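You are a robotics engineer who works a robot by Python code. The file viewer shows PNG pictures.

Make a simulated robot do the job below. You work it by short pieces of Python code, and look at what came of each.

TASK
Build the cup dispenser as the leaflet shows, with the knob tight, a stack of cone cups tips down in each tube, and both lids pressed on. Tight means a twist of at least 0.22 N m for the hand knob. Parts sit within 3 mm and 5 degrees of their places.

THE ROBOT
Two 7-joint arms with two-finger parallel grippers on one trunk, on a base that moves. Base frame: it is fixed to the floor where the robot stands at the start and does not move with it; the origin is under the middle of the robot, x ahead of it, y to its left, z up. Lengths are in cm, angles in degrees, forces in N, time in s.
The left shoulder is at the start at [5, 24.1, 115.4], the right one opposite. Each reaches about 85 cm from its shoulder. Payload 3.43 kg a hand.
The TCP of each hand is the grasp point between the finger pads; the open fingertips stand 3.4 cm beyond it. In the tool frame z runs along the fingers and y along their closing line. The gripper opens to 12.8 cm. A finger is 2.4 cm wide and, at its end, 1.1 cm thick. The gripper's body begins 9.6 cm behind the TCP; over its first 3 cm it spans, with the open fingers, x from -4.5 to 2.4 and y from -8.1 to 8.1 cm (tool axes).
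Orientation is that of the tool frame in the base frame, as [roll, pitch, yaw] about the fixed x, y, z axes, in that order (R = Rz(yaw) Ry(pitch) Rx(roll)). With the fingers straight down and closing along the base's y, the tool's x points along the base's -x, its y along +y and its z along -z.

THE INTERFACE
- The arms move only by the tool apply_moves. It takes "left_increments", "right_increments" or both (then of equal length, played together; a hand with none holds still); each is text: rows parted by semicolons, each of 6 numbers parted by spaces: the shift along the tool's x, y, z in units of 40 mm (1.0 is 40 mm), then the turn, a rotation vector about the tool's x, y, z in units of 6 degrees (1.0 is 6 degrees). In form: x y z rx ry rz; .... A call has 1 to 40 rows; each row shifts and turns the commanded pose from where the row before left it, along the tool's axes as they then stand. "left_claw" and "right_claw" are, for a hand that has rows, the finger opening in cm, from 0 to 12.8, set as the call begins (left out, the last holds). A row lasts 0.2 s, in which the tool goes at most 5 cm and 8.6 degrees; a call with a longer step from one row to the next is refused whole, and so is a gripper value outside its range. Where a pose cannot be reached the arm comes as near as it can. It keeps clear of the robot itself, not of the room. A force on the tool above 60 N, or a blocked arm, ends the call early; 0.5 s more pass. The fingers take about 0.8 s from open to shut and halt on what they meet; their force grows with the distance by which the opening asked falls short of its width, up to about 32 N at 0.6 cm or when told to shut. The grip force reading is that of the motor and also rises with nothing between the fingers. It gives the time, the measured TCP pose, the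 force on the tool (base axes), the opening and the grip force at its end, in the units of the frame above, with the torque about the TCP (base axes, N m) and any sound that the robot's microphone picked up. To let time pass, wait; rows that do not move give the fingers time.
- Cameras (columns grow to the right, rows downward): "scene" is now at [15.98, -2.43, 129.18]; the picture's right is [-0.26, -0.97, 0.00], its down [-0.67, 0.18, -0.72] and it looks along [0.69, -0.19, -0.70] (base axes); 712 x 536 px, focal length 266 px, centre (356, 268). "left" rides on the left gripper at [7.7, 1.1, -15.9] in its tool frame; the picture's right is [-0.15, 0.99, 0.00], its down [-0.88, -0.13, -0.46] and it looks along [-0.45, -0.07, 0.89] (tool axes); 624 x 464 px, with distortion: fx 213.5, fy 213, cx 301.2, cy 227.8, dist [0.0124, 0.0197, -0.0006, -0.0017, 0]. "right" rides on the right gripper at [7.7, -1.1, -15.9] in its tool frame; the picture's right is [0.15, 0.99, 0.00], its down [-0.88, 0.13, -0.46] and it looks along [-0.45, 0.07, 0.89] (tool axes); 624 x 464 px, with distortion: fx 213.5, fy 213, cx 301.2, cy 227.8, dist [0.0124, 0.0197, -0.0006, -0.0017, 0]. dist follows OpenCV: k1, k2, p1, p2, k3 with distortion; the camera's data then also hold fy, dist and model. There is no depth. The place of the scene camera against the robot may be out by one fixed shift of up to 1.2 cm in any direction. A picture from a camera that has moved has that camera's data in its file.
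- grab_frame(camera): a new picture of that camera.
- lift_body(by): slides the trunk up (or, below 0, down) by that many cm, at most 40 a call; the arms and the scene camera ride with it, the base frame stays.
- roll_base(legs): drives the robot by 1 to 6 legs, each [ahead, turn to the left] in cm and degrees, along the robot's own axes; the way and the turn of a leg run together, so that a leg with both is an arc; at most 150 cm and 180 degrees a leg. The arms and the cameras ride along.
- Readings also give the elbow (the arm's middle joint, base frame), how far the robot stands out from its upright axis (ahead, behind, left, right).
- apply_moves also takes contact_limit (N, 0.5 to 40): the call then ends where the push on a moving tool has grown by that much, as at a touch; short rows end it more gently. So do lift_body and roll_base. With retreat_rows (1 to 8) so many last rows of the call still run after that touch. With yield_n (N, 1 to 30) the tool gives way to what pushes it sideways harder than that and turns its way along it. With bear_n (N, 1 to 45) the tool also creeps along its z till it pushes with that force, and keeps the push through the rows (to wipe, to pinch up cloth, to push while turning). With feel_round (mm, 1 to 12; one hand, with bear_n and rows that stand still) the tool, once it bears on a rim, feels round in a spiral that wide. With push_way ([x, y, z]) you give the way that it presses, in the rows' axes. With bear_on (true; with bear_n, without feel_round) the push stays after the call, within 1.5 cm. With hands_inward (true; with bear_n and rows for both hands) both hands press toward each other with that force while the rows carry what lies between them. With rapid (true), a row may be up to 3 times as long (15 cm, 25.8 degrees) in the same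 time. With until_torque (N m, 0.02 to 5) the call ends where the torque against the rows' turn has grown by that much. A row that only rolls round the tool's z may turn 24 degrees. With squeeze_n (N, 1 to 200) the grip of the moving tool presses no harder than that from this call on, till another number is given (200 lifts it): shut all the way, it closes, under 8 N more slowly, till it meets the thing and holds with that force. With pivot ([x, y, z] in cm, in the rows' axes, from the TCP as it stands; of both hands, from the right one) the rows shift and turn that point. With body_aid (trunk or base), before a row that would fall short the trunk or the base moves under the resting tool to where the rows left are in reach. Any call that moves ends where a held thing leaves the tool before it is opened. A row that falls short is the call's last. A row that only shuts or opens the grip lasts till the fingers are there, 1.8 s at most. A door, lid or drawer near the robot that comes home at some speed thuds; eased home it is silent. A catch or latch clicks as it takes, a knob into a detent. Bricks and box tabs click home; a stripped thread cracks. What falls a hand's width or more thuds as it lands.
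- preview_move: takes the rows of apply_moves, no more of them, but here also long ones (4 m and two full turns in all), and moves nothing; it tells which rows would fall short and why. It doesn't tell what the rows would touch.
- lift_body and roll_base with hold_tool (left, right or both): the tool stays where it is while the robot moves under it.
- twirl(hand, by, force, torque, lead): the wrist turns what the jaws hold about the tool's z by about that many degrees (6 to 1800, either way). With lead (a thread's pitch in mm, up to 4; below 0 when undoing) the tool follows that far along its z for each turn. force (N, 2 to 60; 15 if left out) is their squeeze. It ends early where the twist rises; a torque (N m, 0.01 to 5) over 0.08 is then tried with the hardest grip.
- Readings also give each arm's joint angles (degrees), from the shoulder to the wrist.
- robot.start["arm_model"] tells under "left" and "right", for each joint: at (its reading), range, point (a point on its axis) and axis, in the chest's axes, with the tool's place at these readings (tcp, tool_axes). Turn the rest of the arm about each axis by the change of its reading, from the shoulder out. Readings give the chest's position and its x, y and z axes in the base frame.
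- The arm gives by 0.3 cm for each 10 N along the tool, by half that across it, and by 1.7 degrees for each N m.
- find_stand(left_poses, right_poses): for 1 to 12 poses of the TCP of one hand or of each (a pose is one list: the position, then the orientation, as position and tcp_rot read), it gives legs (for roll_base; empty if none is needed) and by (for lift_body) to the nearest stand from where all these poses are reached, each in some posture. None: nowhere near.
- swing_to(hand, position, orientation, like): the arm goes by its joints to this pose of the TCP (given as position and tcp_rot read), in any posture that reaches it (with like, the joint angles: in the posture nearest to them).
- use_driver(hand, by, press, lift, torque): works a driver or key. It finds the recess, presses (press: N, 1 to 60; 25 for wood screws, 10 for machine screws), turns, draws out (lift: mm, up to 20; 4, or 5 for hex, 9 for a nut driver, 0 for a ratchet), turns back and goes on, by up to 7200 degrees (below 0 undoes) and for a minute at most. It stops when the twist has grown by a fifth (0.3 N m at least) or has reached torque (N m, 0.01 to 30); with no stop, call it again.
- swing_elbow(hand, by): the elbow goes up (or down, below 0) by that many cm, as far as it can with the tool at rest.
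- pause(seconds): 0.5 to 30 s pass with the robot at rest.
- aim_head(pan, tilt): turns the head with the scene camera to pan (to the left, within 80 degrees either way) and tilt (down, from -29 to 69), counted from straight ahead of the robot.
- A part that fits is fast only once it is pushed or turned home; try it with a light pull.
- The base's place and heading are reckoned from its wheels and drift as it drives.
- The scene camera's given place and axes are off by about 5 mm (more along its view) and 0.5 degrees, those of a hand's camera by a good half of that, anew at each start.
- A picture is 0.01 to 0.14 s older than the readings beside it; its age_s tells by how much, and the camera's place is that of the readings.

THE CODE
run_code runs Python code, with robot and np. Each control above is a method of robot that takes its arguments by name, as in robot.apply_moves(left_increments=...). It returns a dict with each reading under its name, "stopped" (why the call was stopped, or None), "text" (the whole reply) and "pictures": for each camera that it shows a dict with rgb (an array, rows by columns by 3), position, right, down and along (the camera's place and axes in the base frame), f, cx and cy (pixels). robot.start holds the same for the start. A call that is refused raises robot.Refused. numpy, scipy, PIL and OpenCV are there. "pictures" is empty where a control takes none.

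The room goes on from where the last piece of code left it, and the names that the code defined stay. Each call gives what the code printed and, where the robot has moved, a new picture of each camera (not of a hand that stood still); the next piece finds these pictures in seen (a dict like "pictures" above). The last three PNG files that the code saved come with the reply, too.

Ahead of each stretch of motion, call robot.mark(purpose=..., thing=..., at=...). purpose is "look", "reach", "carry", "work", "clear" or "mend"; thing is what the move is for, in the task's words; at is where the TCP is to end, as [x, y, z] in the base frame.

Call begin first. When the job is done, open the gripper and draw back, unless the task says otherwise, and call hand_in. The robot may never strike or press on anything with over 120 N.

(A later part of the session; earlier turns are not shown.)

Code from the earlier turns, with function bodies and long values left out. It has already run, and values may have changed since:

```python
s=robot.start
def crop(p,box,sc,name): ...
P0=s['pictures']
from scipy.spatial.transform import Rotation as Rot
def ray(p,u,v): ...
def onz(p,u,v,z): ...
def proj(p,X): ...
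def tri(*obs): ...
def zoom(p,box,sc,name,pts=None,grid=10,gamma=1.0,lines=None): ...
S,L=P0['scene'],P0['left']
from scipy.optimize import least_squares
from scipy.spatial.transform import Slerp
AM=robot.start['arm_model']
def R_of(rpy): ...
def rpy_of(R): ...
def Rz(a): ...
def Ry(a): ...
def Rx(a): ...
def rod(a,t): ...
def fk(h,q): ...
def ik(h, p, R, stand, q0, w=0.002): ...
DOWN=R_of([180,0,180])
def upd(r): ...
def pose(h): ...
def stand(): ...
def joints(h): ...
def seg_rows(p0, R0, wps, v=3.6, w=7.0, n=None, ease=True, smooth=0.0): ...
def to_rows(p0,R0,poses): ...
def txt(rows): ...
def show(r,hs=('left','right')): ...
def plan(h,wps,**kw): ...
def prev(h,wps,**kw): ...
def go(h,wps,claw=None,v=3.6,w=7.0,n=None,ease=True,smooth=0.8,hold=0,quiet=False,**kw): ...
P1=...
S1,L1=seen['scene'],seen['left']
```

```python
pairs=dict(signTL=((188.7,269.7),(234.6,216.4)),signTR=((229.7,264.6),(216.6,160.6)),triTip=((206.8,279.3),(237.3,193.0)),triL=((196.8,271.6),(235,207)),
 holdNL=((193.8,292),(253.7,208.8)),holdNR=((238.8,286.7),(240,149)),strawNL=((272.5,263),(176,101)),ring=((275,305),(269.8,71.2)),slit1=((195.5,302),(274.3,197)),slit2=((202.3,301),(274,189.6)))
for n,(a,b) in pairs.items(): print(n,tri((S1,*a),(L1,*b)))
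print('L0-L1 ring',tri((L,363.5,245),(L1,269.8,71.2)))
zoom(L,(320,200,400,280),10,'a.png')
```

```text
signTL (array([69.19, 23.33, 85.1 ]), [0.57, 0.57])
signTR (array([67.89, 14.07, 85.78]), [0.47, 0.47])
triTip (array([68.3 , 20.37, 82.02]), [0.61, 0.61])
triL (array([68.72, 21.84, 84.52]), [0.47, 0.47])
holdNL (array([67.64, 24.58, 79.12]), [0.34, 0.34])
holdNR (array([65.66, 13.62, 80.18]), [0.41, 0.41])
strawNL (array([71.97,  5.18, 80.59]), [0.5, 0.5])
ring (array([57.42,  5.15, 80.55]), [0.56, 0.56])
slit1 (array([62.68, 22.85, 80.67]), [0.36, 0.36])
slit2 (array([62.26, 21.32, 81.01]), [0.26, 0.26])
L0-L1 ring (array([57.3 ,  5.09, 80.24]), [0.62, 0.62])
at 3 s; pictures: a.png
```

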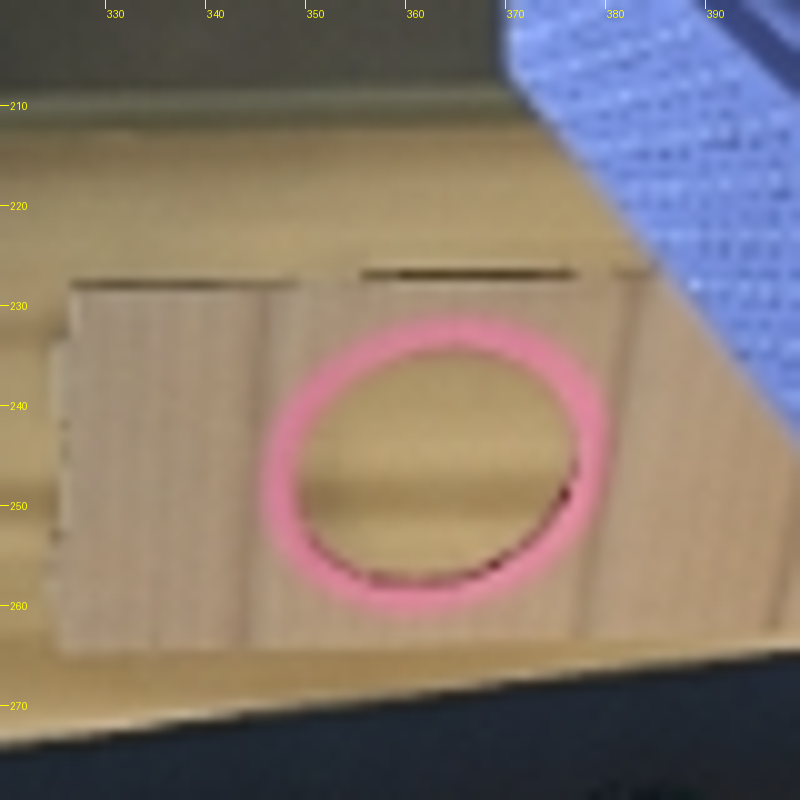

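```python
def tipc(p,R,gap,xs=(-1.2,1.2),z=3.4):
    return np.array([p+R@np.array([x,sy*gap/2,z]) for sy in(-1,1) for x in xs])
pl0,Rl0=np.array(s['left_position']),R_of(s['left_tcp_rot'])
pl1,Rl1=pose('left')
for P,p,R in((L,pl0,Rl0),(L1,pl1,Rl1),(P0['right'],np.array(s['right_position']),R_of(s['right_tcp_rot']))):
    print(R.T@(P['position']-p),R.T@P['right'],R.T@P['down'],R.T@P['along'])
a=proj(L,tipc(pl0,Rl0,12.78)); b=proj(L1,tipc(pl1,Rl1,4.04)); c=proj(P0['right'],tipc(np.array(s['right_position']),R_of(s['right_tcp_rot']),12.81))
print(a,b,c)
zoom(L,(205,165,405,255),7,'a.png',pts=a)
zoom(L1,(245,175,365,245),11,'b.png',pts=b)
zoom(P0['right'],(200,170,400,260),7,'c.png',pts=c,gamma=.6)
```

```text
[  7.63   1.08 -15.9 ] [-0.15  0.99  0.  ] [-0.88 -0.13 -0.46] [-0.45 -0.07  0.89]
[  7.82   1.07 -15.9 ] [-0.14  0.99 -0.  ] [-0.88 -0.13 -0.45] [-0.45 -0.07  0.89]
[  7.69  -1.25 -15.93] [0.15 0.99 0.  ] [-0.88  0.13 -0.46] [-0.45  0.07  0.89]
[[240.91 227.3 ]
 [234.06 205.32]
 [368.35 210.4 ]
 [368.3  186.58]] [[283.72 223.48]
 [279.14 201.12]
 [323.78 218.2 ]
 [321.31 195.27]] [[235.46 210.18]
 [235.63 186.4 ]
 [362.72 227.44]
 [369.65 205.63]]
at 3 s; pictures: a.png, b.png, c.png
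```

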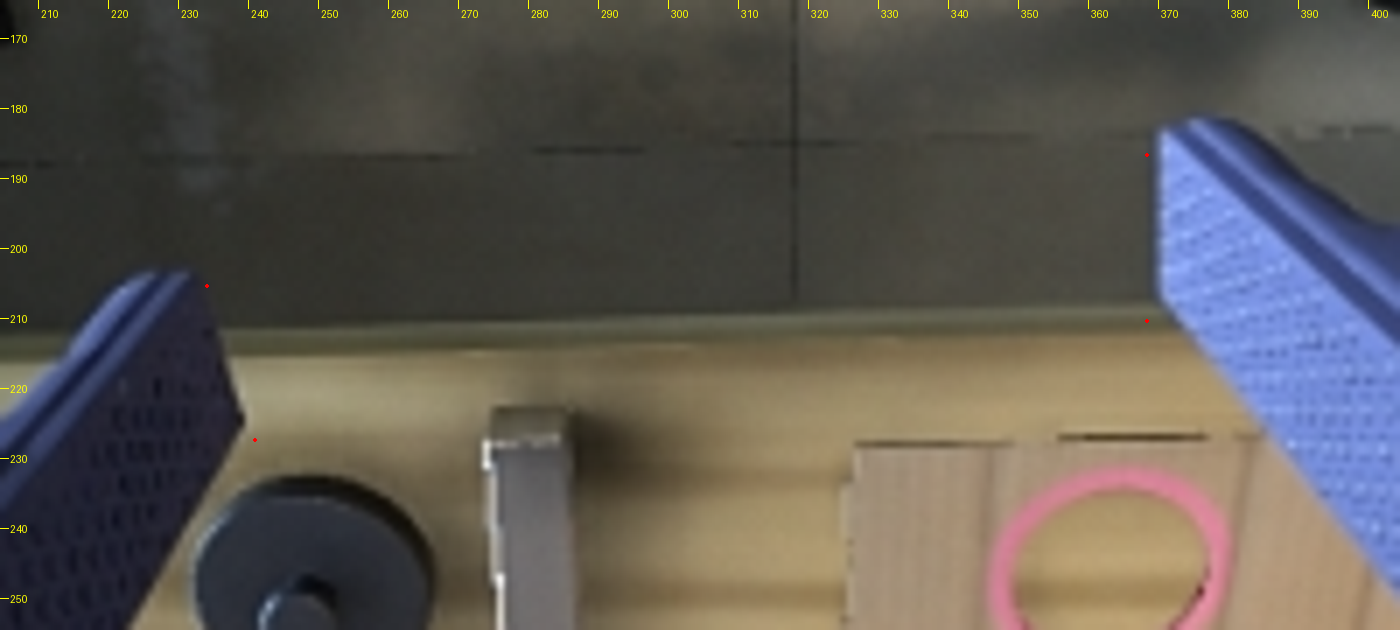

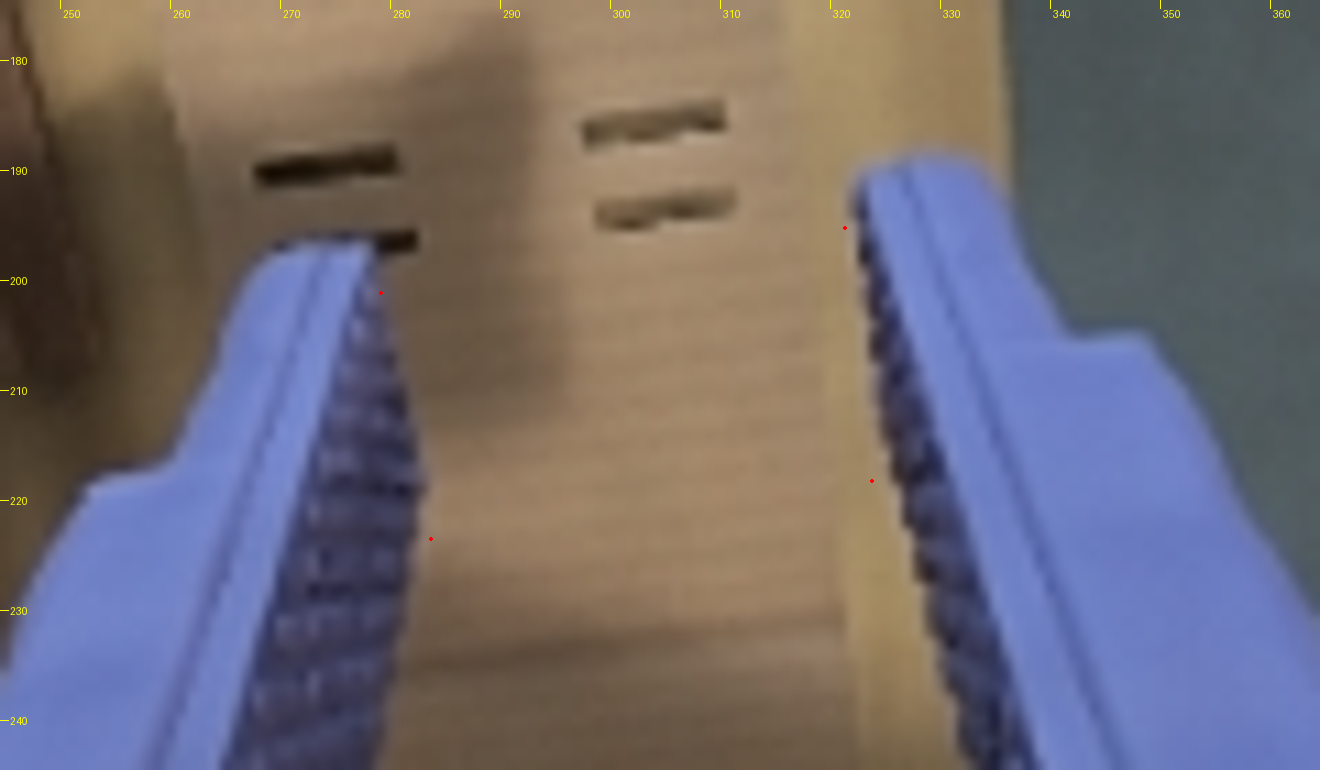

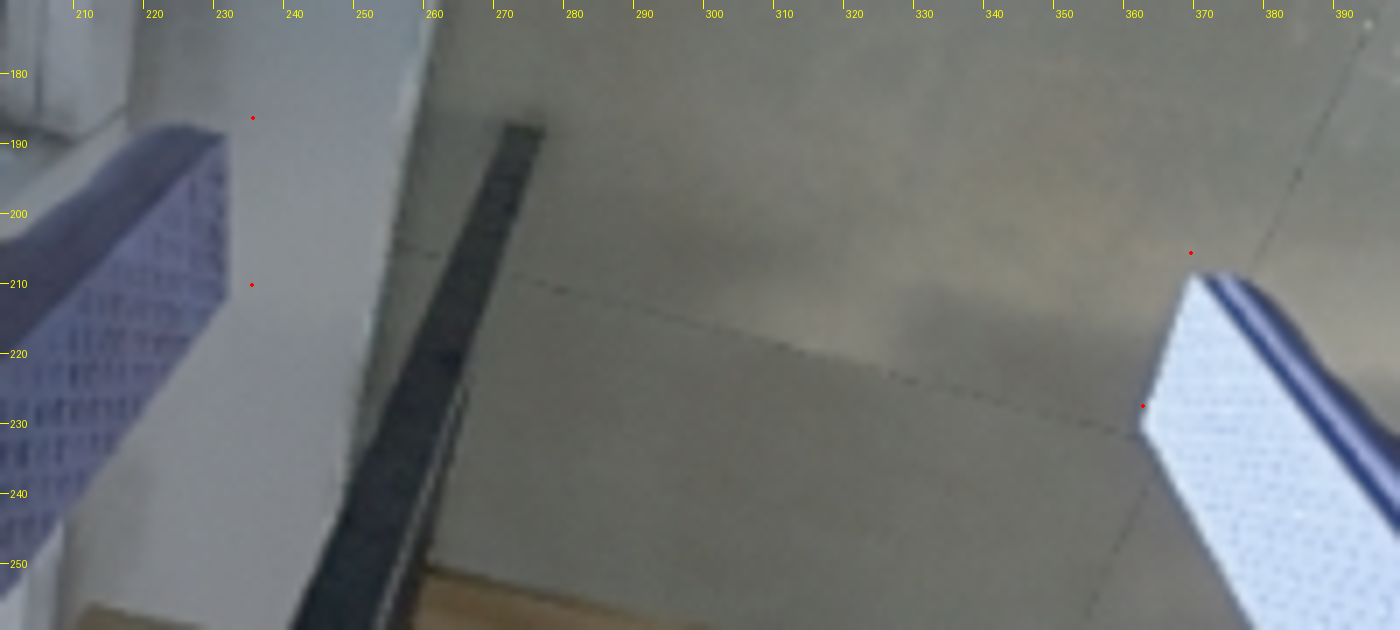

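```python
def camR(p): 
    M=np.array([p['right'],p['down'],p['along']],float).T; U,_,V=np.linalg.svd(M); return U@V
# nominal camera-in-tool
def _cin(sg):
    al=np.array([-0.4510,-0.0662*sg,0.8900]); ri=np.array([-0.1452*sg,0.9894,0.0]); al/=np.linalg.norm(al); ri-=al*(ri@al); ri/=np.linalg.norm(ri)
    return np.array([7.7,1.13*sg,-15.9]),np.array([ri,np.cross(al,ri),al]).T
CIN={'left':_cin(1),'right':_cin(-1)}
def tool_from_cam(c,p):
    t,Rc=CIN[c]; R=camR(p)@Rc.T; return np.array(p['position'])-R@t,R
for c,P in(('left',L),('left',L1),('right',P0['right'])):
    a,B=tool_from_cam(c,P); print(a,rpy_of(B))
CAL={c:np.zeros(6) for c in('scene','left','right')}
def cal(c,p,d=None):
    d=CAL[c] if d is None else d
    R=camR(p); q=dict(p); q['position']=np.array(p['position'])+R@d[:3]
    R2=R@Rot.from_rotvec(np.radians(d[3:])).as_matrix(); q['right'],q['down'],q['along']=R2.T
    return q
def toolcam(c,p):
    q=dict(p); q['position']=CIN[c][0]; q['right'],q['down'],q['along']=CIN[c][1].T; return q
V={'S0':('scene',S),'L0':('left',L),'S1':('scene',S1),'L1':('left',L1),'R0':('right',P0['right'])}
FING=[('left',12.78,[(239.3,224.5),(232.0,203.0),(370.1,206.8),(370.2,182.7)]),('left',4.04,[(283.2,219.0),(278.5,196.7),(324.8,214.0),(322.0,190.5)]),('right',12.81,[(232.3,212.0),(232.2,188.7),(362.4,230.5),(369.9,208.5)])]
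OBS={n:{'S1':a,'L1':b} for n,(a,b) in pairs.items()}
OBS['ring']['L0']=(363.3,246.0)
OBS['bNR']={'S0':(509.3,289),'L0':(111,237.5)}
OBS['postN']={'S0':(359.5,313),'L0':(279.5,227.7)}
OBS['lidRk']={'S0':(521,255.5),'L0':(82.5,276)}
OBS['cardNR']={'S1':(313.5,317.7),'L0':(326.4,228.2)}
ONT={'ring':.2,'slit1':.2,'slit2':.2,'holdNL':0,'holdNR':0,'strawNL':0,'cardNR':.1}
VOFF={}
def BA(verbose=True,extra=None):
    names=list(OBS); cs=['scene','left','right']
    X0=[tri(*[(cal(*V[k]),*uv) for k,uv in OBS[n].items()])[0] for n in names]
    x0=np.r_[np.concatenate([CAL[c] for c in cs]),80.,0,0,np.concatenate(X0)]
    def f(x):
        d={c:x[6*i:6*i+6] for i,c in enumerate(cs)}; zt,dg,dz=x[18:21]; X=x[21:].reshape(-1,3); r=[]
        C={k:cal(c,p,d[c]) for k,(c,p) in V.items()}
        for n,Xi in zip(names,X):
            for k,uv in OBS[n].items(): r+=list((proj(C[k],Xi)[0]-uv)/(0.7 if k[0]=='S' else 0.9))
            if n in ONT: r.append((Xi[2]-zt-ONT[n])/.1)
        for c,g,uv in FING:
            cam=cal(c,toolcam(c,P0[c]),d[c]); r+=list(((proj(cam,tipc(np.zeros(3),np.eye(3),g+dg,z=3.4+dz))-np.array(uv))/.5).ravel())
        r+=list(d['scene']/np.array([.7,.7,.9,.5,.5,.5]))
        for c in cs[1:]: r+=list(d[c]/np.array([.25,.25,.35,.3,.3,.3]))
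        r+=[dg/.1,dz/.1]
        if extra: r+=extra(dict(zip(names,X)),zt)
        return np.array(r)
    o=least_squares(f,x0,loss='soft_l1',f_scale=1.5); x=o.x
    for i,c in enumerate(cs): CAL[c]=x[6*i:6*i+6].copy()
    X=dict(zip(names,x[21:].reshape(-1,3)))
    if verbose:
        print(CAL,'table,dg,dz',x[18:21],'cost',round(o.cost,1))
        for n in names: print(n,X[n],{k:np.round(proj(cal(*V[k]),X[n])[0]-uv,1).tolist() for k,uv in OBS[n].items()})
    return X,x[18]
X,ZT=BA()
zoom(S1,(440,0,712,536),2.5,'a.png',grid=20,gamma=.6)
zoom(P0['right'],(0,0,320,330),3,'b.png',grid=20,gamma=.6)
```

```text
[ 36.85  -5.99 106.26] [-179.98   -0.03 -179.99]
[ 56.86  18.94 102.09] [179.78  -0.15 -96.17]
[ 13.92 -50.71 106.9 ] [-179.9     0.04 -179.85]
{'scene': array([ 0.36, -0.06,  0.3 ,  0.04,  0.  ,  0.41]), 'left': array([-0.04,  0.19,  0.4 , -0.34, -0.08,  0.16]), 'right': array([ 0.05, -0.18,  0.3 ,  0.06,  0.03, -0.25])} table,dg,dz [80.11  0.07 -0.05] cost 17.1
signTL [69.32 23.22 85.35] {'S1': [0.6, -0.1], 'L1': [0.4, 0.7]}
signTR [68.24 14.1  85.6 ] {'S1': [-0.0, 0.0], 'L1': [-0.0, -0.0]}
triTip [68.56 20.36 82.07] {'S1': [0.7, -0.2], 'L1': [0.5, 0.7]}
triL [68.88 21.76 84.71] {'S1': [0.1, -0.0], 'L1': [0.1, 0.1]}
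holdNL [67.42 24.21 80.07] {'S1': [-0.6, -0.8], 'L1': [0.4, -0.9]}
holdNR [65.95 13.69 80.1 ] {'S1': [-0.4, 0.0], 'L1': [-0.1, -0.4]}
strawNL [72.5   5.18 80.1 ] {'S1': [0.0, -0.2], 'L1': [0.1, -0.0]}
ring [57.72  5.22 80.29] {'S1': [0.3, -0.5], 'L1': [0.7, 0.2], 'L0': [-0.2, 0.3]}
slit1 [63.15 23.   80.34] {'S1': [-0.1, 0.8], 'L1': [-0.8, -0.1]}
slit2 [62.88 21.56 80.34] {'S1': [-0.4, 1.4], 'L1': [-1.6, -0.4]}
bNR [ 46.6  -48.47  81.56] {'S0': [-0.1, 0.2], 'L0': [-0.1, 0.2]}
postN [ 49.5  -12.59  81.55] {'S0': [0.1, -0.0], 'L0': [0.1, -0.0]}
lidRk [ 53.04 -55.29  85.02] {'S0': [-0.0, 0.0], 'L0': [-0.0, 0.1]}
cardNR [51.8  -2.69 80.2 ] {'S1': [-0.0, -0.1], 'L0': [-0.0, -0.1]}
at 3 s; pictures: a.png, b.png
```

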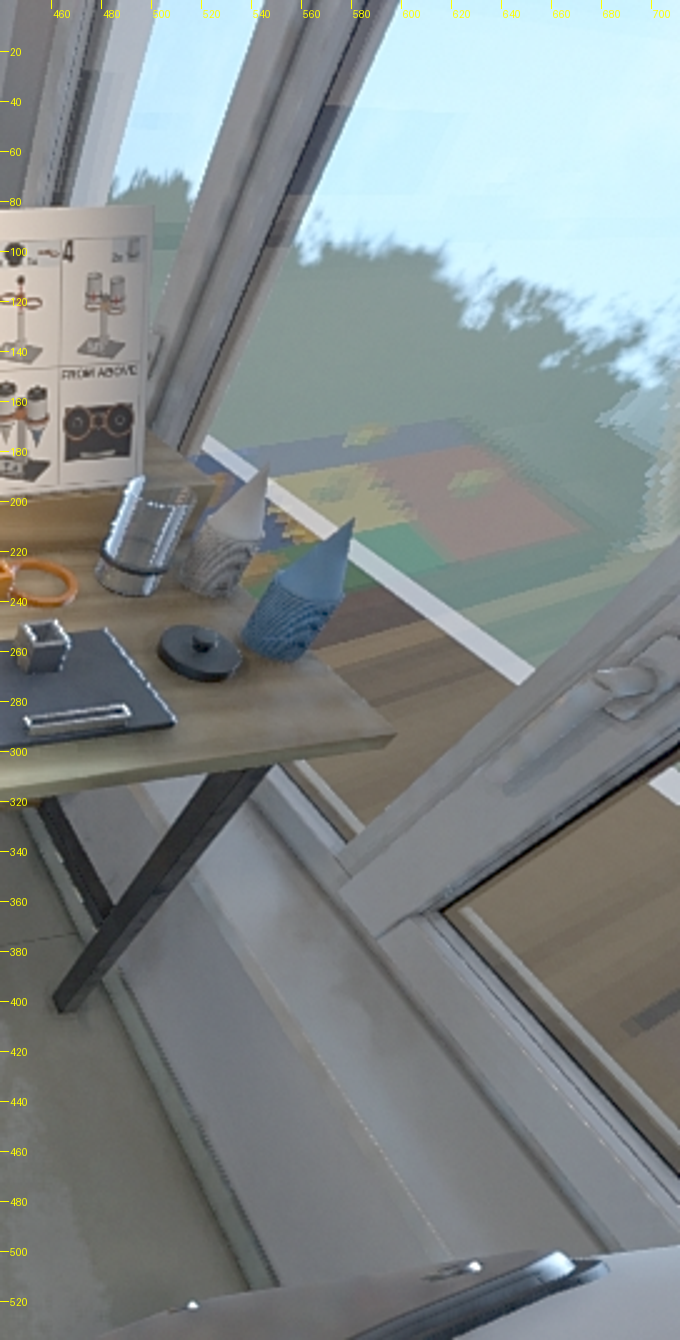

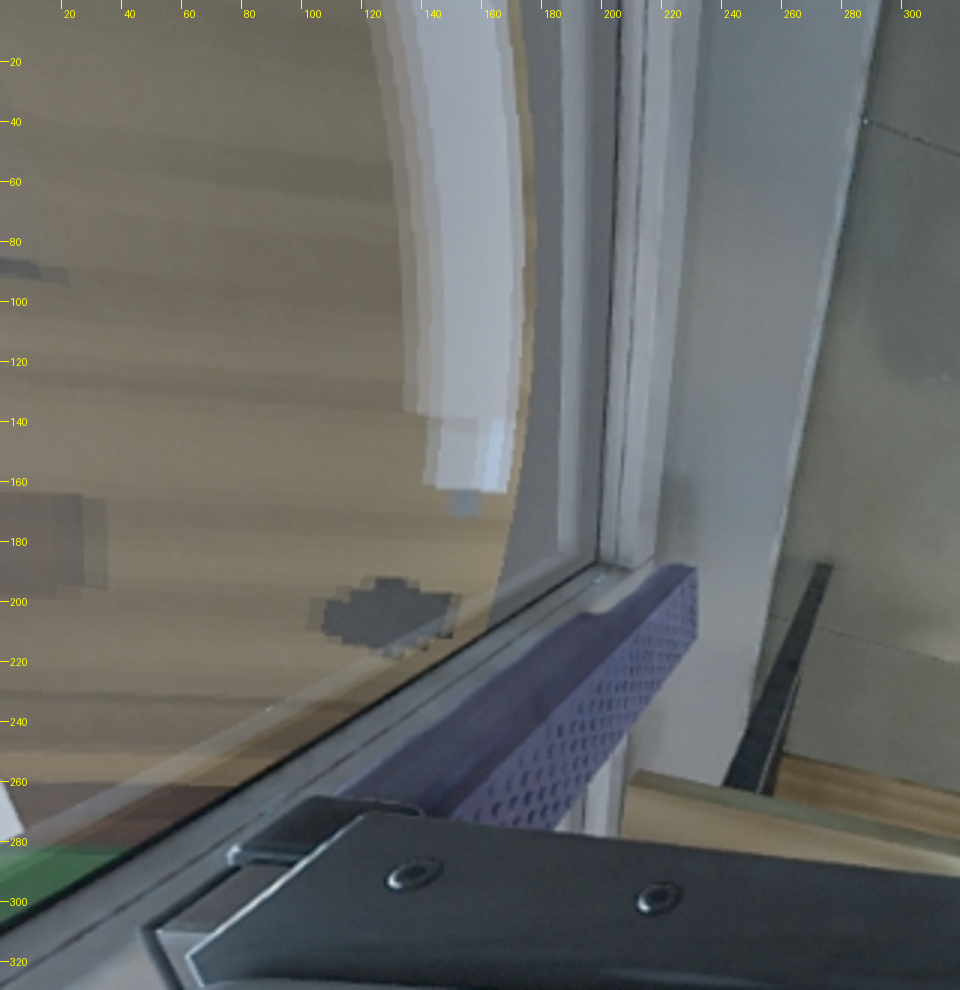

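```python
Sc=cal('scene',S1); Rc=cal('right',P0['right']); Lc=cal('left',L1)
print('glass corner',tri((Sc,616,364),(Rc,199,186)))
print('table corner',tri((Sc,597,294),(Rc,210,257)))
for n,(u,v,z) in dict(handle=(690,270,95),handle2=(690,270,100),tFL=(23,374,80.1),tFR=(597,294,80.1),post0=(359.5,313,82),post1=(348,253,81),knob=(340,238,82.5),tubeL=(373,241,80.1),brk=(437,227,83),tubeR=(491,232,80.1),white=(523,231,80.1),blue=(549,255,80.1),lidR=(519,260,81.5),lidL=(387,291,81.5),bNL=(430,299.5,81),bNR=(509.3,289,81),bFL=(412,259,81),bFR=(482,251,81),sock=(457,252.5,84.5),slotL=(451,288,82.2),slotR=(490,283,82.2),shelfL=(240,240,80.1),shelfR=(420,226,80.1)).items():
    print(n,onz(Sc,u,v,z))
def height(p,xy,u,v):
    o,d=ray(p,u,v); t=((np.array(xy)-o[:2])@d[:2])/(d[:2]@d[:2]); return o+t*d
print('straw',height(Sc,onz(Sc,280,254,81)[:2],264,188),'tubeL top',height(Sc,onz(Sc,373,241,80.1)[:2],374,205))
print('blue tip',height(Sc,onz(Sc,549,255,80.1)[:2],581,207),'white tip',height(Sc,onz(Sc,523,231,80.1)[:2],546.5,186))
print('pink rim',tri((Sc,189,231),(Lc,169,239)),'teal rim',tri((Sc,231,226),(Lc,134,169)))
def toolR(zdir,xdir):
    z=np.array(zdir,float);z/=np.linalg.norm(z);x=np.array(xdir,float);x-=z*(x@z);x/=np.linalg.norm(x);return np.array([x,np.cross(z,x),z]).T
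def fs(**k):
    r=robot.find_stand(**k); print({a:b for a,b in r.items() if a!='pictures'} if isinstance(r,dict) else r)
def PP(p,R): return [float(x) for x in p]+[float(x) for x in rpy_of(R)]
fs(left_poses=[PP([68.8,18.7,86.5],Rz(84)@DOWN),PP([48.5,-39.5,88],Rz(84)@DOWN)])
```

```text
glass corner (array([ 29.59, -80.05,  58.64]), [0.45, 0.45])
table corner (array([ 40.53, -69.8 ,  78.73]), [0.61, 0.61])
handle [ 32.99 -69.42  95.  ]
handle2 [ 30.5  -59.56 100.  ]
tFL [53.88 51.79 80.1 ]
tFR [ 40.49 -68.61  80.1 ]
post0 [ 49.01 -12.42  82.  ]
post1 [ 69.87 -15.1   81.  ]
knob [ 75.07 -14.12  82.5 ]
tubeL [ 74.1  -23.71  80.1 ]
brk [ 71.81 -42.54  83.  ]
tubeR [ 68.54 -59.58  80.1 ]
white [ 66.33 -69.25  80.1 ]
blue [ 55.08 -68.39  80.1 ]
lidR [ 54.45 -57.46  81.5 ]
lidL [ 53.69 -20.45  81.5 ]
bNL [ 49.01 -29.24  81.  ]
bNR [ 46.84 -48.82  81.  ]
bFL [ 62.88 -30.95  81.  ]
bFR [ 60.7 -50.8  81. ]
sock [ 58.63 -40.86  84.5 ]
slotL [ 49.98 -34.85  82.2 ]
slotR [ 48.91 -44.53  82.2 ]
shelfL [85.22 13.98 80.1 ]
shelfR [ 77.27 -40.2   80.1 ]
straw [ 74.54   2.5  100.38] tubeL top [ 74.17 -23.51  92.06]
blue tip [ 55.08 -68.39  95.16] white tip [ 66.4 -69.2  94.8]
pink rim (array([77.7 , 22.41, 90.4 ]), [0.12, 0.12]) teal rim (array([75.63, 12.31, 91.38]), [0.11, 0.11])
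{'stopped': None, 'text': 'legs: [[0.0, -53.1], [37.5, 0.0], [0.0, 53.1]]\nby: 0.0', 'legs': [[0.0, -53.1], [37.5, 0.0], [0.0, 53.1]], 'by': 0.0}
at 3 s; pictures: scene
```

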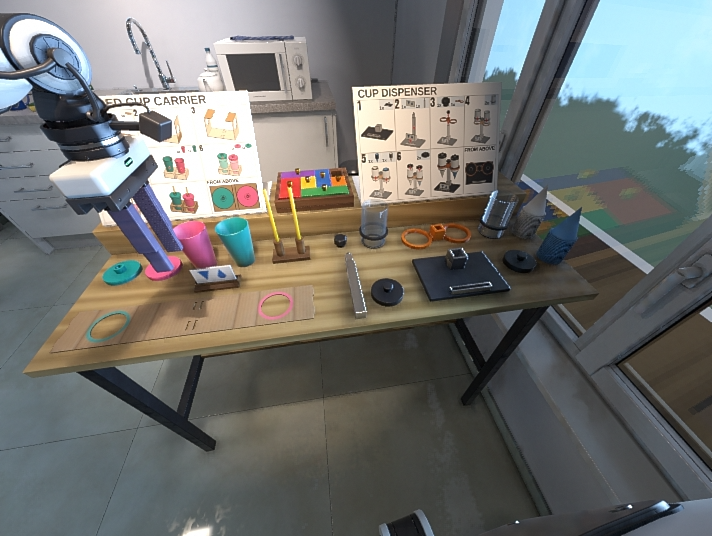

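```python
zoom(S1,(330,170,540,260),6.5,'a.png',grid=10,gamma=.7)
zoom(L1,(0,60,220,380),3.5,'b.png',grid=20,gamma=1)
```

```text
at 3 s; pictures: a.png, b.png
```

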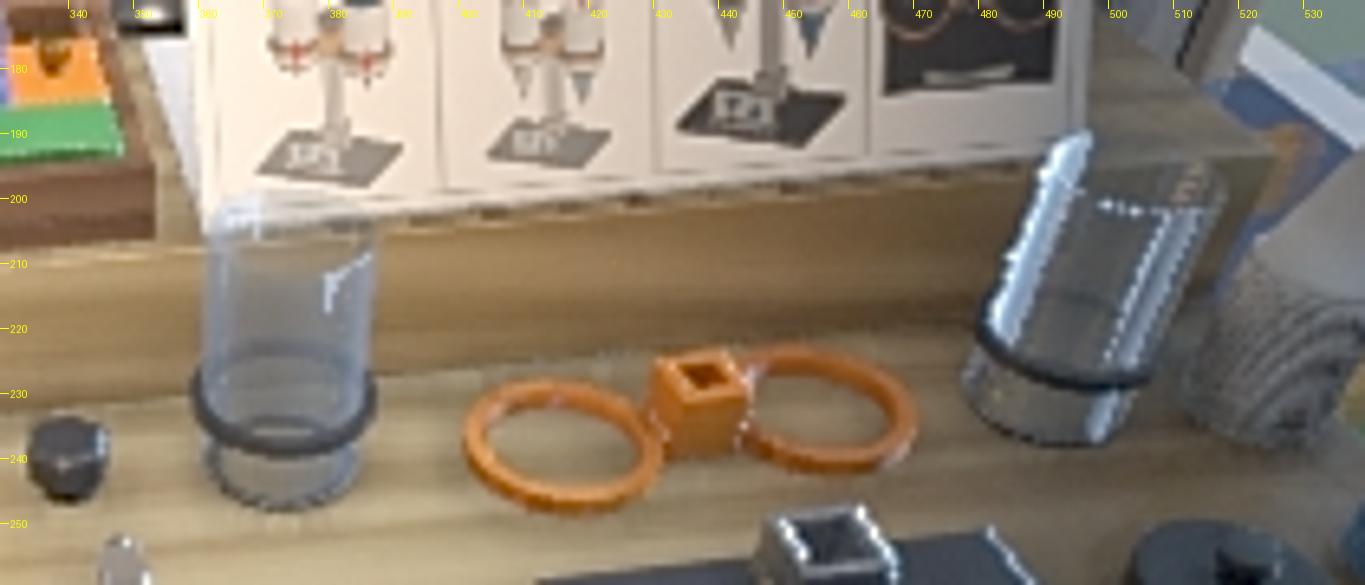

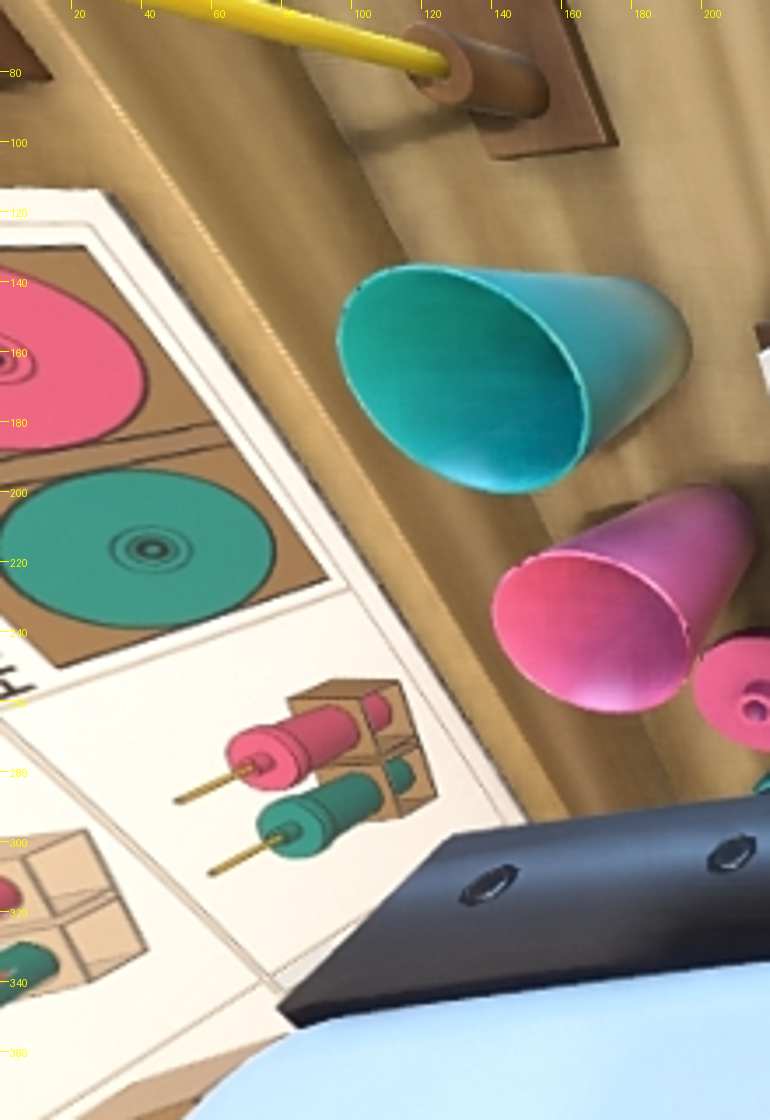

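```python
a=onz(Sc,330,233,80.1); b=onz(Sc,430,223.5,80.1); print('shelf foot',a,b,onz(Lc,85,73,80.1),onz(Lc,190,283,80.1))
print('leaflet L corner',tri((Sc,266,211.5),(Lc,29.5,113.5)))
def onplane(p,u,v,X0,n):
    o,d=ray(p,u,v); n=np.array(n,float); return o+d*((np.array(X0)-o)@n)/(d@n)
nT=Rz(-6.3)@[1,0,0]
print('shelf top',onplane(Sc,330,209.5,a,nT),onplane(Sc,525,193,a,nT))
for z in (87,88): print('leaflet foot',onz(Sc,361,205.5,z),onz(Sc,480,195.5,z))
def handR(psi,pitch,camtop=True):
    # fingers point along heading psi, pitch degrees below level; camera on the upper/far side if camtop
    z=Rz(psi)@np.array([np.cos(np.radians(pitch)),0,-np.sin(np.radians(pitch))]); x=Rz(psi)@np.array([np.sin(np.radians(pitch)),0,np.cos(np.radians(pitch))])
    return toolR(z,x if camtop else -x)
rng=np.random.default_rng(0)
def ikbest(h,p,R,st,n=6,q0=None):
    rg=np.array(AM[h]['range']); best=None
    for i in range(n):
        q=joints(h) if i==0 else rng.uniform(rg[:,0]*.7,rg[:,1]*.7)
        if i==0 and q0 is not None: q=q0
        q,e,pts=ik(h,p,R,st,q)
        m=np.min(np.minimum(q-rg[:,0],rg[:,1]-q))
        sc=(e>0.1,-m if e<=.1 else e)
        if best is None or sc<best[0]: best=(sc,q,e,pts[3],m)
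    return best[1:]
JOB=[('left','sign',[68.8,18.7,86.5],Rz(84)@DOWN),('left','slot',[49.4,-39.7,87.5],Rz(84)@DOWN),
('left','post',[63,-14.2,84],handR(-7,90)),('left','sock',[58.8,-38.9,96],handR(-96,0)),
('left','knob',[75,-14,84],Rz(-6)@DOWN),('left','knobon',[58.6,-40.9,106],Rz(-6)@DOWN),
('left','tubeL',[74.1,-23.7,92],Rz(-6)@DOWN),('left','tubeLon',[59.3,-34.4,112],Rz(-6)@DOWN),
('right','brk',[71.8,-42.5,84],Rz(84)@DOWN),('right','brk2',[71.8,-42.5,84],Rz(-96)@DOWN),('right','brkon',[58.6,-40.9,106],Rz(-96)@DOWN),
('right','tubeR',[68.5,-59.6,92],Rz(-6)@DOWN),('right','tubeRon',[58,-47.4,112],Rz(-6)@DOWN),
('right','blue',[53.3,-67.4,83],handR(-30,20)),('right','blueon',[56,-47.4,112],handR(-30,-20,False)),('right','blueon',[56,-47.4,124],handR(-30,-20,False)),
('right','white',[64.6,-68.2,83],handR(-30,20)),('right','whiteon',[57,-34.4,112],handR(0,-20,False)),('right','whiteon',[57,-34.4,124],handR(0,-20,False)),
('right','lidR',[54.5,-57.5,85.5],Rz(-6)@DOWN),('left','lidL',[53.7,-20.5,85.5],Rz(-6)@DOWN)]
for st in[(22,-10,-25,115)]:
    print(st)
    for h,n,p,R in JOB:
        q,e,el,m=ikbest(h,p,R,st,4); print(h,n,np.round(q),round(e,1),el.round(),round(m))
```

```text
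shelf foot [ 81.36 -12.33  80.1 ] [ 77.65 -43.82  80.1 ] [82.57 -0.31 80.1 ] [87.79 37.8  80.1 ]
leaflet L corner (array([84.68,  4.49, 88.6 ]), [0.06, 0.06])
shelf top [ 81.3  -12.93  88.25] [ 74.68 -72.89  87.91]
leaflet foot [ 82.96 -22.55  87.  ] [ 78.48 -59.92  87.  ]
leaflet foot [ 81.36 -22.08  88.  ] [ 76.98 -58.55  88.  ]
(22, -10, -25, 115)
left sign [  97.   99. -106.  121.  -96.   83.  -49.] 0.0 [ 47.  39. 114.] 23
left slot [  94.  -15. -102.   74.  -82.   78.   17.] 0.0 [ 59. -12. 117.] 8
left post [  86.   38. -100.  115.  -98.   80.   95.] 0.0 [ 67.  15. 113.] 29
left sock [ 44.  31. -71. 106. -72.   5. -56.] 0.0 [61. 15. 96.] 38
left knob [  91.   37. -105.   91.  -89.   76. -107.] 0.0 [ 67.  14. 115.] 39
left knobon [109. -16. -89.  50. -73.  98. -94.] 0.0 [ 57. -11. 125.] 7
left tubeL [  96.   21.  -99.   77.  -83.   85. -105.] 0.0 [ 67.   6. 118.] 30
left tubeLon [114.  -3. -85.  65. -69. 103. -90.] 0.0 [ 61.  -5. 128.] 12
right brk [  64.    2.  -46.   52. -138.  102.  105.] 0.0 [ 42. -46. 103.] 13
right brk2 [  68.    5.  -56.   52. -128.   99.  -72.] 0.0 [ 42. -47. 104.] 16
right brkon [  94.   28.  -69.   92.   95. -113.  137.] 0.0 [ 36. -57. 118.] 2
right tubeR [ 86.  22. -78.  44.  80. -95.   2.] 0.0 [ 39. -55. 114.] 20
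right tubeRon [ 107.   34.  -78.   83.  103. -113.   35.] 0.0 [ 33. -59. 123.] 2
right blue [  62.   74. -108.  112.  -33.  -50.  -58.] 0.0 [ 12. -64. 110.] 32
right blueon [ 53.  52. -83. 142. -52. -91.  86.] 0.2 [ 22. -62. 103.] 2
right blueon [ 16. -21. -16. 142. -30. -46.  -4.] 2.6 [ 30. -27.  88.] 2
right white [ 10.   5.  11.  95.  12. -36. 170.] 0.0 [ 22. -40.  85.] 2
right whiteon [-12.   2. -22. 142.  12. -18. -13.] 1.5 [ 12. -32.  84.] 2
right whiteon [ 29.  20. -36. 142. -20. -46.  42.] 4.6 [ 27. -49.  90.] 2
right lidR [ 78.  52. -83.  92.  82. -87.  21.] 0.0 [ 25. -63. 111.] 28
left lidL [  92.   21. -104.  117.  -94.   78.  -64.] 0.0 [ 67.   5. 116.] 27
at 3 s; pictures: none, as the robot has not moved
```

```python
st=(15.9,-11.1,-35,115)
qR=np.array([90,50,-90,100,70,-65,-80.]); qL=np.array([100,20,-98,80,-80,85,-50.])
J2=[('left','slot',[49.4,-39.7,87.5],Rz(84)@DOWN),('left','post',[62,-14.2,84],handR(-7,105)),('left','sock',[58.8,-38.9,96],handR(-96,15)),
('left','knob',[75,-14,84],Rz(-6)@DOWN),('left','knobon',[58.6,-40.9,108],Rz(-6)@DOWN),('left','tubeL',[74.1,-23.7,92],Rz(-6)@DOWN),('left','tubeLon',[59.3,-34.4,114],Rz(-6)@DOWN),
('right','ready',[40,-54,102],handR(-15,60)),('right','brk',[71,-42.5,84.6],handR(-4,60)),('right','brkon',[58,-40.9,107],handR(-6,60)),
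('right','tubeR',[68.5,-59.6,90],handR(-20,50)),('right','tubeRon',[58,-47.4,112],handR(-20,50)),
('right','blue',[53.3,-67.4,83],handR(-25,20)),('right','blueup',[55,-58,112],handR(-25,10)),('right','roll',[55,-55,120],handR(-25,0)@Rz(90)),('right','blueon',[56,-47.4,124],handR(-25,-20,False)),('right','blueon',[56,-47.4,112],handR(-25,-20,False)),
('right','lidR',[54.5,-57.5,85.5],Rz(-6)@DOWN),('right','lidon',[58,-47.4,114],Rz(-6)@DOWN)]
qq={'left':qL,'right':qR}; SOL={}
for h,n,p,R in J2:
    q,e,pts=ik(h,p,R,st,qq[h]); qq[h]=q; SOL[n]=q; print(h,n,np.round(q),round(e,1),pts[3].round())
q0=joints('right'); q1=SOL['ready']
for t in np.linspace(0,1,9):
    a,B,pts=fk('right',q0+(q1-q0)*t); print(round(t,2),(a+[0,0,115]).round(),(pts[3]+[0,0,115]).round(),(pts[5]+[0,0,115]).round())
pr=Rz(35)@(np.array([40,-54,102])-[15.9,-11.1,0]); Rrd=Rz(35)@handR(-15,60); print(pr)
prev('right',[(pr,Rrd)]);
```

```text
left slot [  95.    4. -103.   83.  -84.   78.   17.] 0.0 [ 59. -12. 117.]
left post [  97.   52. -114.  104.  -75.   74.   74.] 0.0 [ 64.  13. 117.]
left sock [  72.   51.  -93.  112. -131.    4.   25.] 0.0 [ 63.  13. 108.]
left knob [  87.   53.  -99.   89.  -92.   78. -114.] 0.0 [ 64.  13. 114.]
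left knobon [109.   3. -89.  58. -75. 102. -94.] 0.0 [ 58. -12. 125.]
left tubeL [  95.   37.  -97.   78.  -85.   87. -110.] 0.0 [ 65.   5. 117.]
left tubeLon [116.  13. -88.  69. -69. 106. -92.] 0.0 [ 59.  -6. 128.]
right ready [ 101.   66.  -86.  130.   81.  -77. -133.] 0.0 [  2. -64. 118.]
right brk [  81.    4.  -95.   61.   69.  -55. -147.] 0.0 [ 31. -51. 110.]
right brkon [ 104.   23.  -84.  100.   82.  -79. -130.] 0.0 [ 23. -59. 122.]
right tubeR [  85.   22.  -94.   68.   62.  -50. -137.] 0.0 [ 25. -58. 112.]
right tubeRon [ 109.   29.  -85.  102.   75.  -80. -119.] 0.0 [ 20. -60. 124.]
right blue [ 52.  53. -84.  97. -21. -35. -81.] 0.0 [  6. -62. 103.]
right blueup [  80.   53.  -77.  126.   14.  -64. -104.] 0.0 [  9. -65. 112.]
right roll [ 57.  35. -42. 129.   6. -74. -39.] 0.0 [ 15. -61. 102.]
right blueon [ 27. -11. -24. 129. -22. -50.  10.] 0.0 [ 23. -37.  89.]
right blueon [  6. -10. -23. 124. -28. -24.  15.] 0.0 [ 14. -32.  85.]
right lidR [  56.    4.  -25.   63.   25. -113.   -7.] 0.0 [ 27. -50.  99.]
right lidon [ 109.    2.  -77.   43.   94. -113.   15.] 0.0 [ 30. -50. 126.]
0.0 [ 14. -51. 107.] [ 16. -24. 144.] [ 14. -51. 130.]
0.12 [ -1. -58. 108.] [ 19. -29. 143.] [  4. -52. 130.]
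0.25 [-19. -57. 117.] [ 21. -33. 140.] [ -4. -48. 133.]
0.38 [-30. -45. 133.] [ 23. -37. 137.] [ -7. -41. 138.]
0.5 [-25. -26. 151.] [ 24. -40. 134.] [ -4. -34. 143.]
0.62 [ -3. -10. 160.] [ 24. -43. 130.] [  4. -27. 145.]
0.75 [ 26.  -3. 152.] [ 24. -46. 126.] [ 16. -23. 143.]
0.88 [ 45.  -9. 129.] [ 22. -49. 122.] [ 27. -23. 135.]
1.0 [ 44. -21. 102.] [ 19. -52. 118.] [ 33. -25. 122.]
[ 44.35 -21.32 102.  ]
right hand would fall short: row 13, 14, 15, 16, 17, 18, 19, 20, 21, 22, 23 (row 13: the arm would meet the robot's body; short by 1.7 cm and 6.0 degrees; another posture of the arm reaches the last pose; with body_aid the robot looks for a place from which the rows are in reach)
at 3 s; pictures: scene
```

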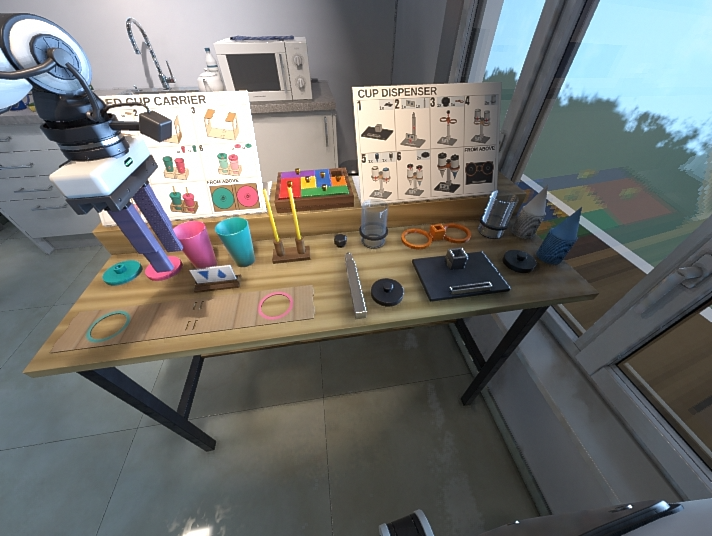

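```python
def chain(R0,R1,n):
    sl=Slerp([0,1],Rot.from_matrix([R0,R1])); return [sl(t).as_matrix() for t in np.linspace(0,1,n+1)[1:]]
def pv(h,wps,**kw):
    rows=plan(h,wps,**kw)
    if len(rows)>40: rows=plan(h,wps,n=40)
    return len(rows),robot.preview_move(**{h+'_increments':txt(rows)})['text']
far=(Rz(35)@(np.array([71,-42.5,90])-[15.9,-11.1,0]),Rz(35)@handR(-4,60))
for mid in([45,-48,100],[52,-40,98],[55,-40,110],[40,-52,95]):
  for pitch in(0,30):
    for roll in(-90,90):
        wps=[(mid,handR(-25,pitch)@Rz(roll)),(pr,Rrd)]
        a=pv('right',wps)
        print(mid,pitch,roll,a[0],a[1][:170])
```

```text
[45, -48, 100] 0 -90 35 right hand would fall short: row 22, 23, 24, 25, 26, 27, 28, 29, 30, 31, 32, 33, 34 (row 22: joint 1, 3 at its end (1 is at the shoulder); short by 1.9 cm and 6.0 degrees
[45, -48, 100] 0 90 36 right hand would fall short: row 6, 7, 8, 9, 10, 11, 12, 13, 14, 15, 16, 17 (row 6: joint 4 at its end (1 is at the shoulder); short by 0.6 cm and 2.0 degrees; another po
[45, -48, 100] 30 -90 30 right hand would fall short: row 23, 24, 25, 26, 27, 28, 29, 30 (row 23: joint 3 at its end (1 is at the shoulder); short by 1.8 cm and 5.0 degrees; another posture of th
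[45, -48, 100] 30 90 33 right hand would fall short: row 27, 28, 29, 30, 31, 32, 33 (row 27: the arm would meet the robot's body; short by 1.4 cm and 6.0 degrees; another posture of the arm reac
[52, -40, 98] 0 -90 35 right hand would fall short: row 18, 19, 20, 21, 23, 24, 25, 26, 27, 28, 29, 30, 31, 32, 33, 34 (row 18: joint 3, 5 at its end (1 is at the shoulder); short by 1.3 cm and
[52, -40, 98] 0 90 36 right hand would fall short: row 6, 7, 8, 9, 10, 11, 12, 13, 14, 15, 16, 17 (row 6: joint 4 at its end (1 is at the shoulder); short by 2.1 cm and 6.0 degrees; another po
[52, -40, 98] 30 -90 30 right hand would fall short: row 18, 19, 20, 21, 22, 23, 24, 25, 26, 27, 28, 29, 30 (row 18: the arm would meet the robot's body; short by 0.9 cm and 3.0 degrees; another
[52, -40, 98] 30 90 33 right hand would fall short: row 9, 11, 12, 13, 14, 30, 31, 32, 33 (row 9: the arm would meet the robot's body; short by 1.1 cm and 2.0 degrees; another posture of the ar
[55, -40, 110] 0 -90 35 right hand would fall short: row 19, 20, 21, 24, 25, 26, 27, 28, 29, 30, 31, 32 (row 19: joint 3, 5 at its end (1 is at the shoulder); short by 2.0 cm and 7.0 degrees; an
[55, -40, 110] 0 90 36 right hand would fall short: row 6, 8, 9, 10, 11, 12, 13, 14, 15, 16, 17, 18, 19, 22, 23, 24, 25, 26, 27, 28, 29 (row 6: the arm would meet the robot's body; short by 0.9
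[55, -40, 110] 30 -90 30 right hand would fall short: row 18, 19, 20, 21, 22, 23, 24, 25, 26, 29 (row 18: the arm would meet the robot's body; short by 0.7 cm and 2.0 degrees; another posture of 
[55, -40, 110] 30 90 33 right hand would fall short: row 11, 12, 13, 14, 15, 16, 17, 18, 19, 20, 21, 22, 23 (row 11: the arm would meet the robot's body; short by 2.3 cm and 5.0 degrees; another
[40, -52, 95] 0 -90 35 right hand would fall short: row 24, 25, 26, 27, 28, 29, 30, 31, 32, 33, 34, 35 (row 24: joint 1, 3, 4 at its end (1 is at the shoulder); short by 0.8 cm and 2.0 degrees;
[40, -52, 95] 0 90 36 right hand would fall short: row 6, 7, 8, 9, 10, 11, 12, 13, 14, 15, 16, 17 (row 6: joint 4 at its end (1 is at the shoulder); short by 0.9 cm and 4.0 degrees; another po
[40, -52, 95] 30 -90 30 right hand would fall short: row 24, 25, 26, 27, 28, 29, 30 (row 24: joint 3, 7 at its end (1 is at the shoulder); short by 1.4 cm and 3.0 degrees; another posture of the
[40, -52, 95] 30 90 33 right hand would fall short: row 23, 29, 30, 31, 32, 33 (row 23: the arm would meet the robot's body; short by 1.7 cm and 6.0 degrees; another posture of the arm reaches
at 3 s; pictures: scene
```

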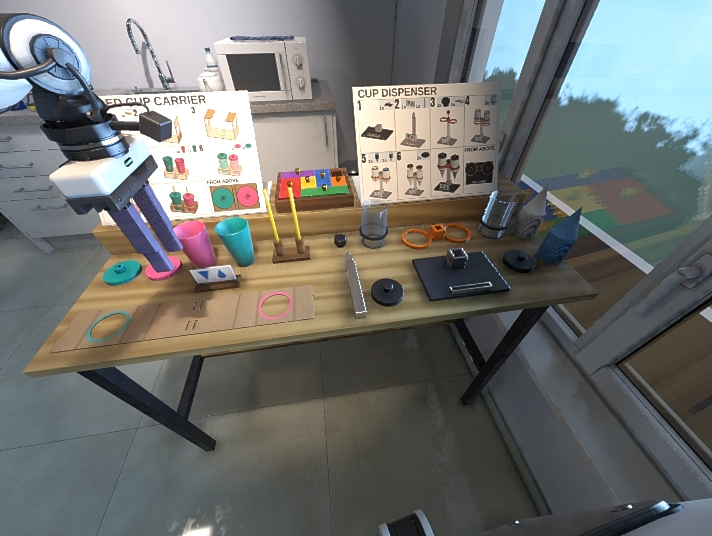

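```python
from scipy.optimize import minimize
def jpath(h,qs,n=9):
    out=[]
    for a,b in zip(qs[:-1],qs[1:]):
        for t in np.linspace(0,1,n):
            p,B,pts=fk(h,a+(b-a)*t); out.append(np.r_[p,pts[3],pts[5]]+np.tile([0,0,115],3))
    return np.array(out)
rg=np.array(AM['right']['range'])
def cost(qv):
    P=jpath('right',[q0,qv,q1],7)
    c=np.sum(np.linalg.norm(np.diff(P[:,:3],axis=0),axis=1))+.05*(np.abs(qv-q0).sum()+np.abs(q1-qv).sum())
    c+=3*np.sum(np.maximum(0,-60-P[:,1]))+3*np.sum(np.maximum(0,98-P[:,2]))+3*np.sum(np.maximum(0,P[:,4]+22))
    return c
res=[]
for i in range(6):
    x0=(q0+q1)/2+rng.normal(0,30,7)
    o=minimize(cost,np.clip(x0,rg[:,0]+5,rg[:,1]-5),method='L-BFGS-B',bounds=list(zip(rg[:,0]+8,rg[:,1]-8)),options=dict(maxiter=40,eps=.05)); res.append((o.fun,o.x)); print(round(o.fun),o.x.round())
qv=min(res,key=lambda a:a[0])[1]
print(jpath('right',[q0,qv,q1],7).round())
```

```text
180 [ 20. 105. -62. 136.  24. 107.  39.]
181 [-24.  74. -15. 136.  24. 107.   8.]
180 [ 35.  98. -74. 136.  24. 107. -12.]
180 [ 26.  98. -66. 136.  24. 107. -27.]
180 [ 36.  99. -75. 136.  24. 107. -15.]
180 [ 34.  99. -73. 136.  24. 107. -30.]
[[ 14. -51. 107.  16. -24. 144.  14. -51. 130.]
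 [ -3. -46. 106.  24. -33. 138.   3. -52. 128.]
 [-12. -37. 115.  27. -41. 129.  -2. -46. 135.]
 [ -9. -29. 126.  25. -47. 120.   7. -37. 141.]
 [  1. -24. 129.  19. -52. 114.  22. -32. 136.]
 [ 11. -23. 126.  11. -55. 113.  31. -33. 119.]
 [ 14. -26. 119.   4. -55. 117.  23. -38. 101.]
 [ 14. -26. 119.   4. -55. 117.  23. -38. 101.]
 [ 25. -18. 118.   6. -55. 115.  26. -37. 103.]
 [ 35. -14. 116.   8. -55. 114.  29. -35. 106.]
 [ 43. -13. 112.  11. -55. 113.  31. -33. 109.]
 [ 48. -13. 107.  14. -54. 114.  33. -30. 113.]
 [ 48. -16. 103.  17. -53. 115.  33. -28. 118.]
 [ 44. -21. 102.  19. -52. 118.  33. -25. 122.]]
at 3 s; pictures: none, as the robot has not moved
```

```python
robot.mark(purpose='reach',thing='ring bracket',at=[float(x) for x in pr])
try:
    r=upd(robot.swing_to(hand='right',position=[float(x) for x in pr],orientation=[float(x) for x in rpy_of(Rrd)],like=[float(x) for x in q1])); show(r); print(r['text'][:300])
except robot.Refused as e: print('refused',e)
```

```text
refused it found no way there; nothing moved
at 3 s; pictures: scene
```

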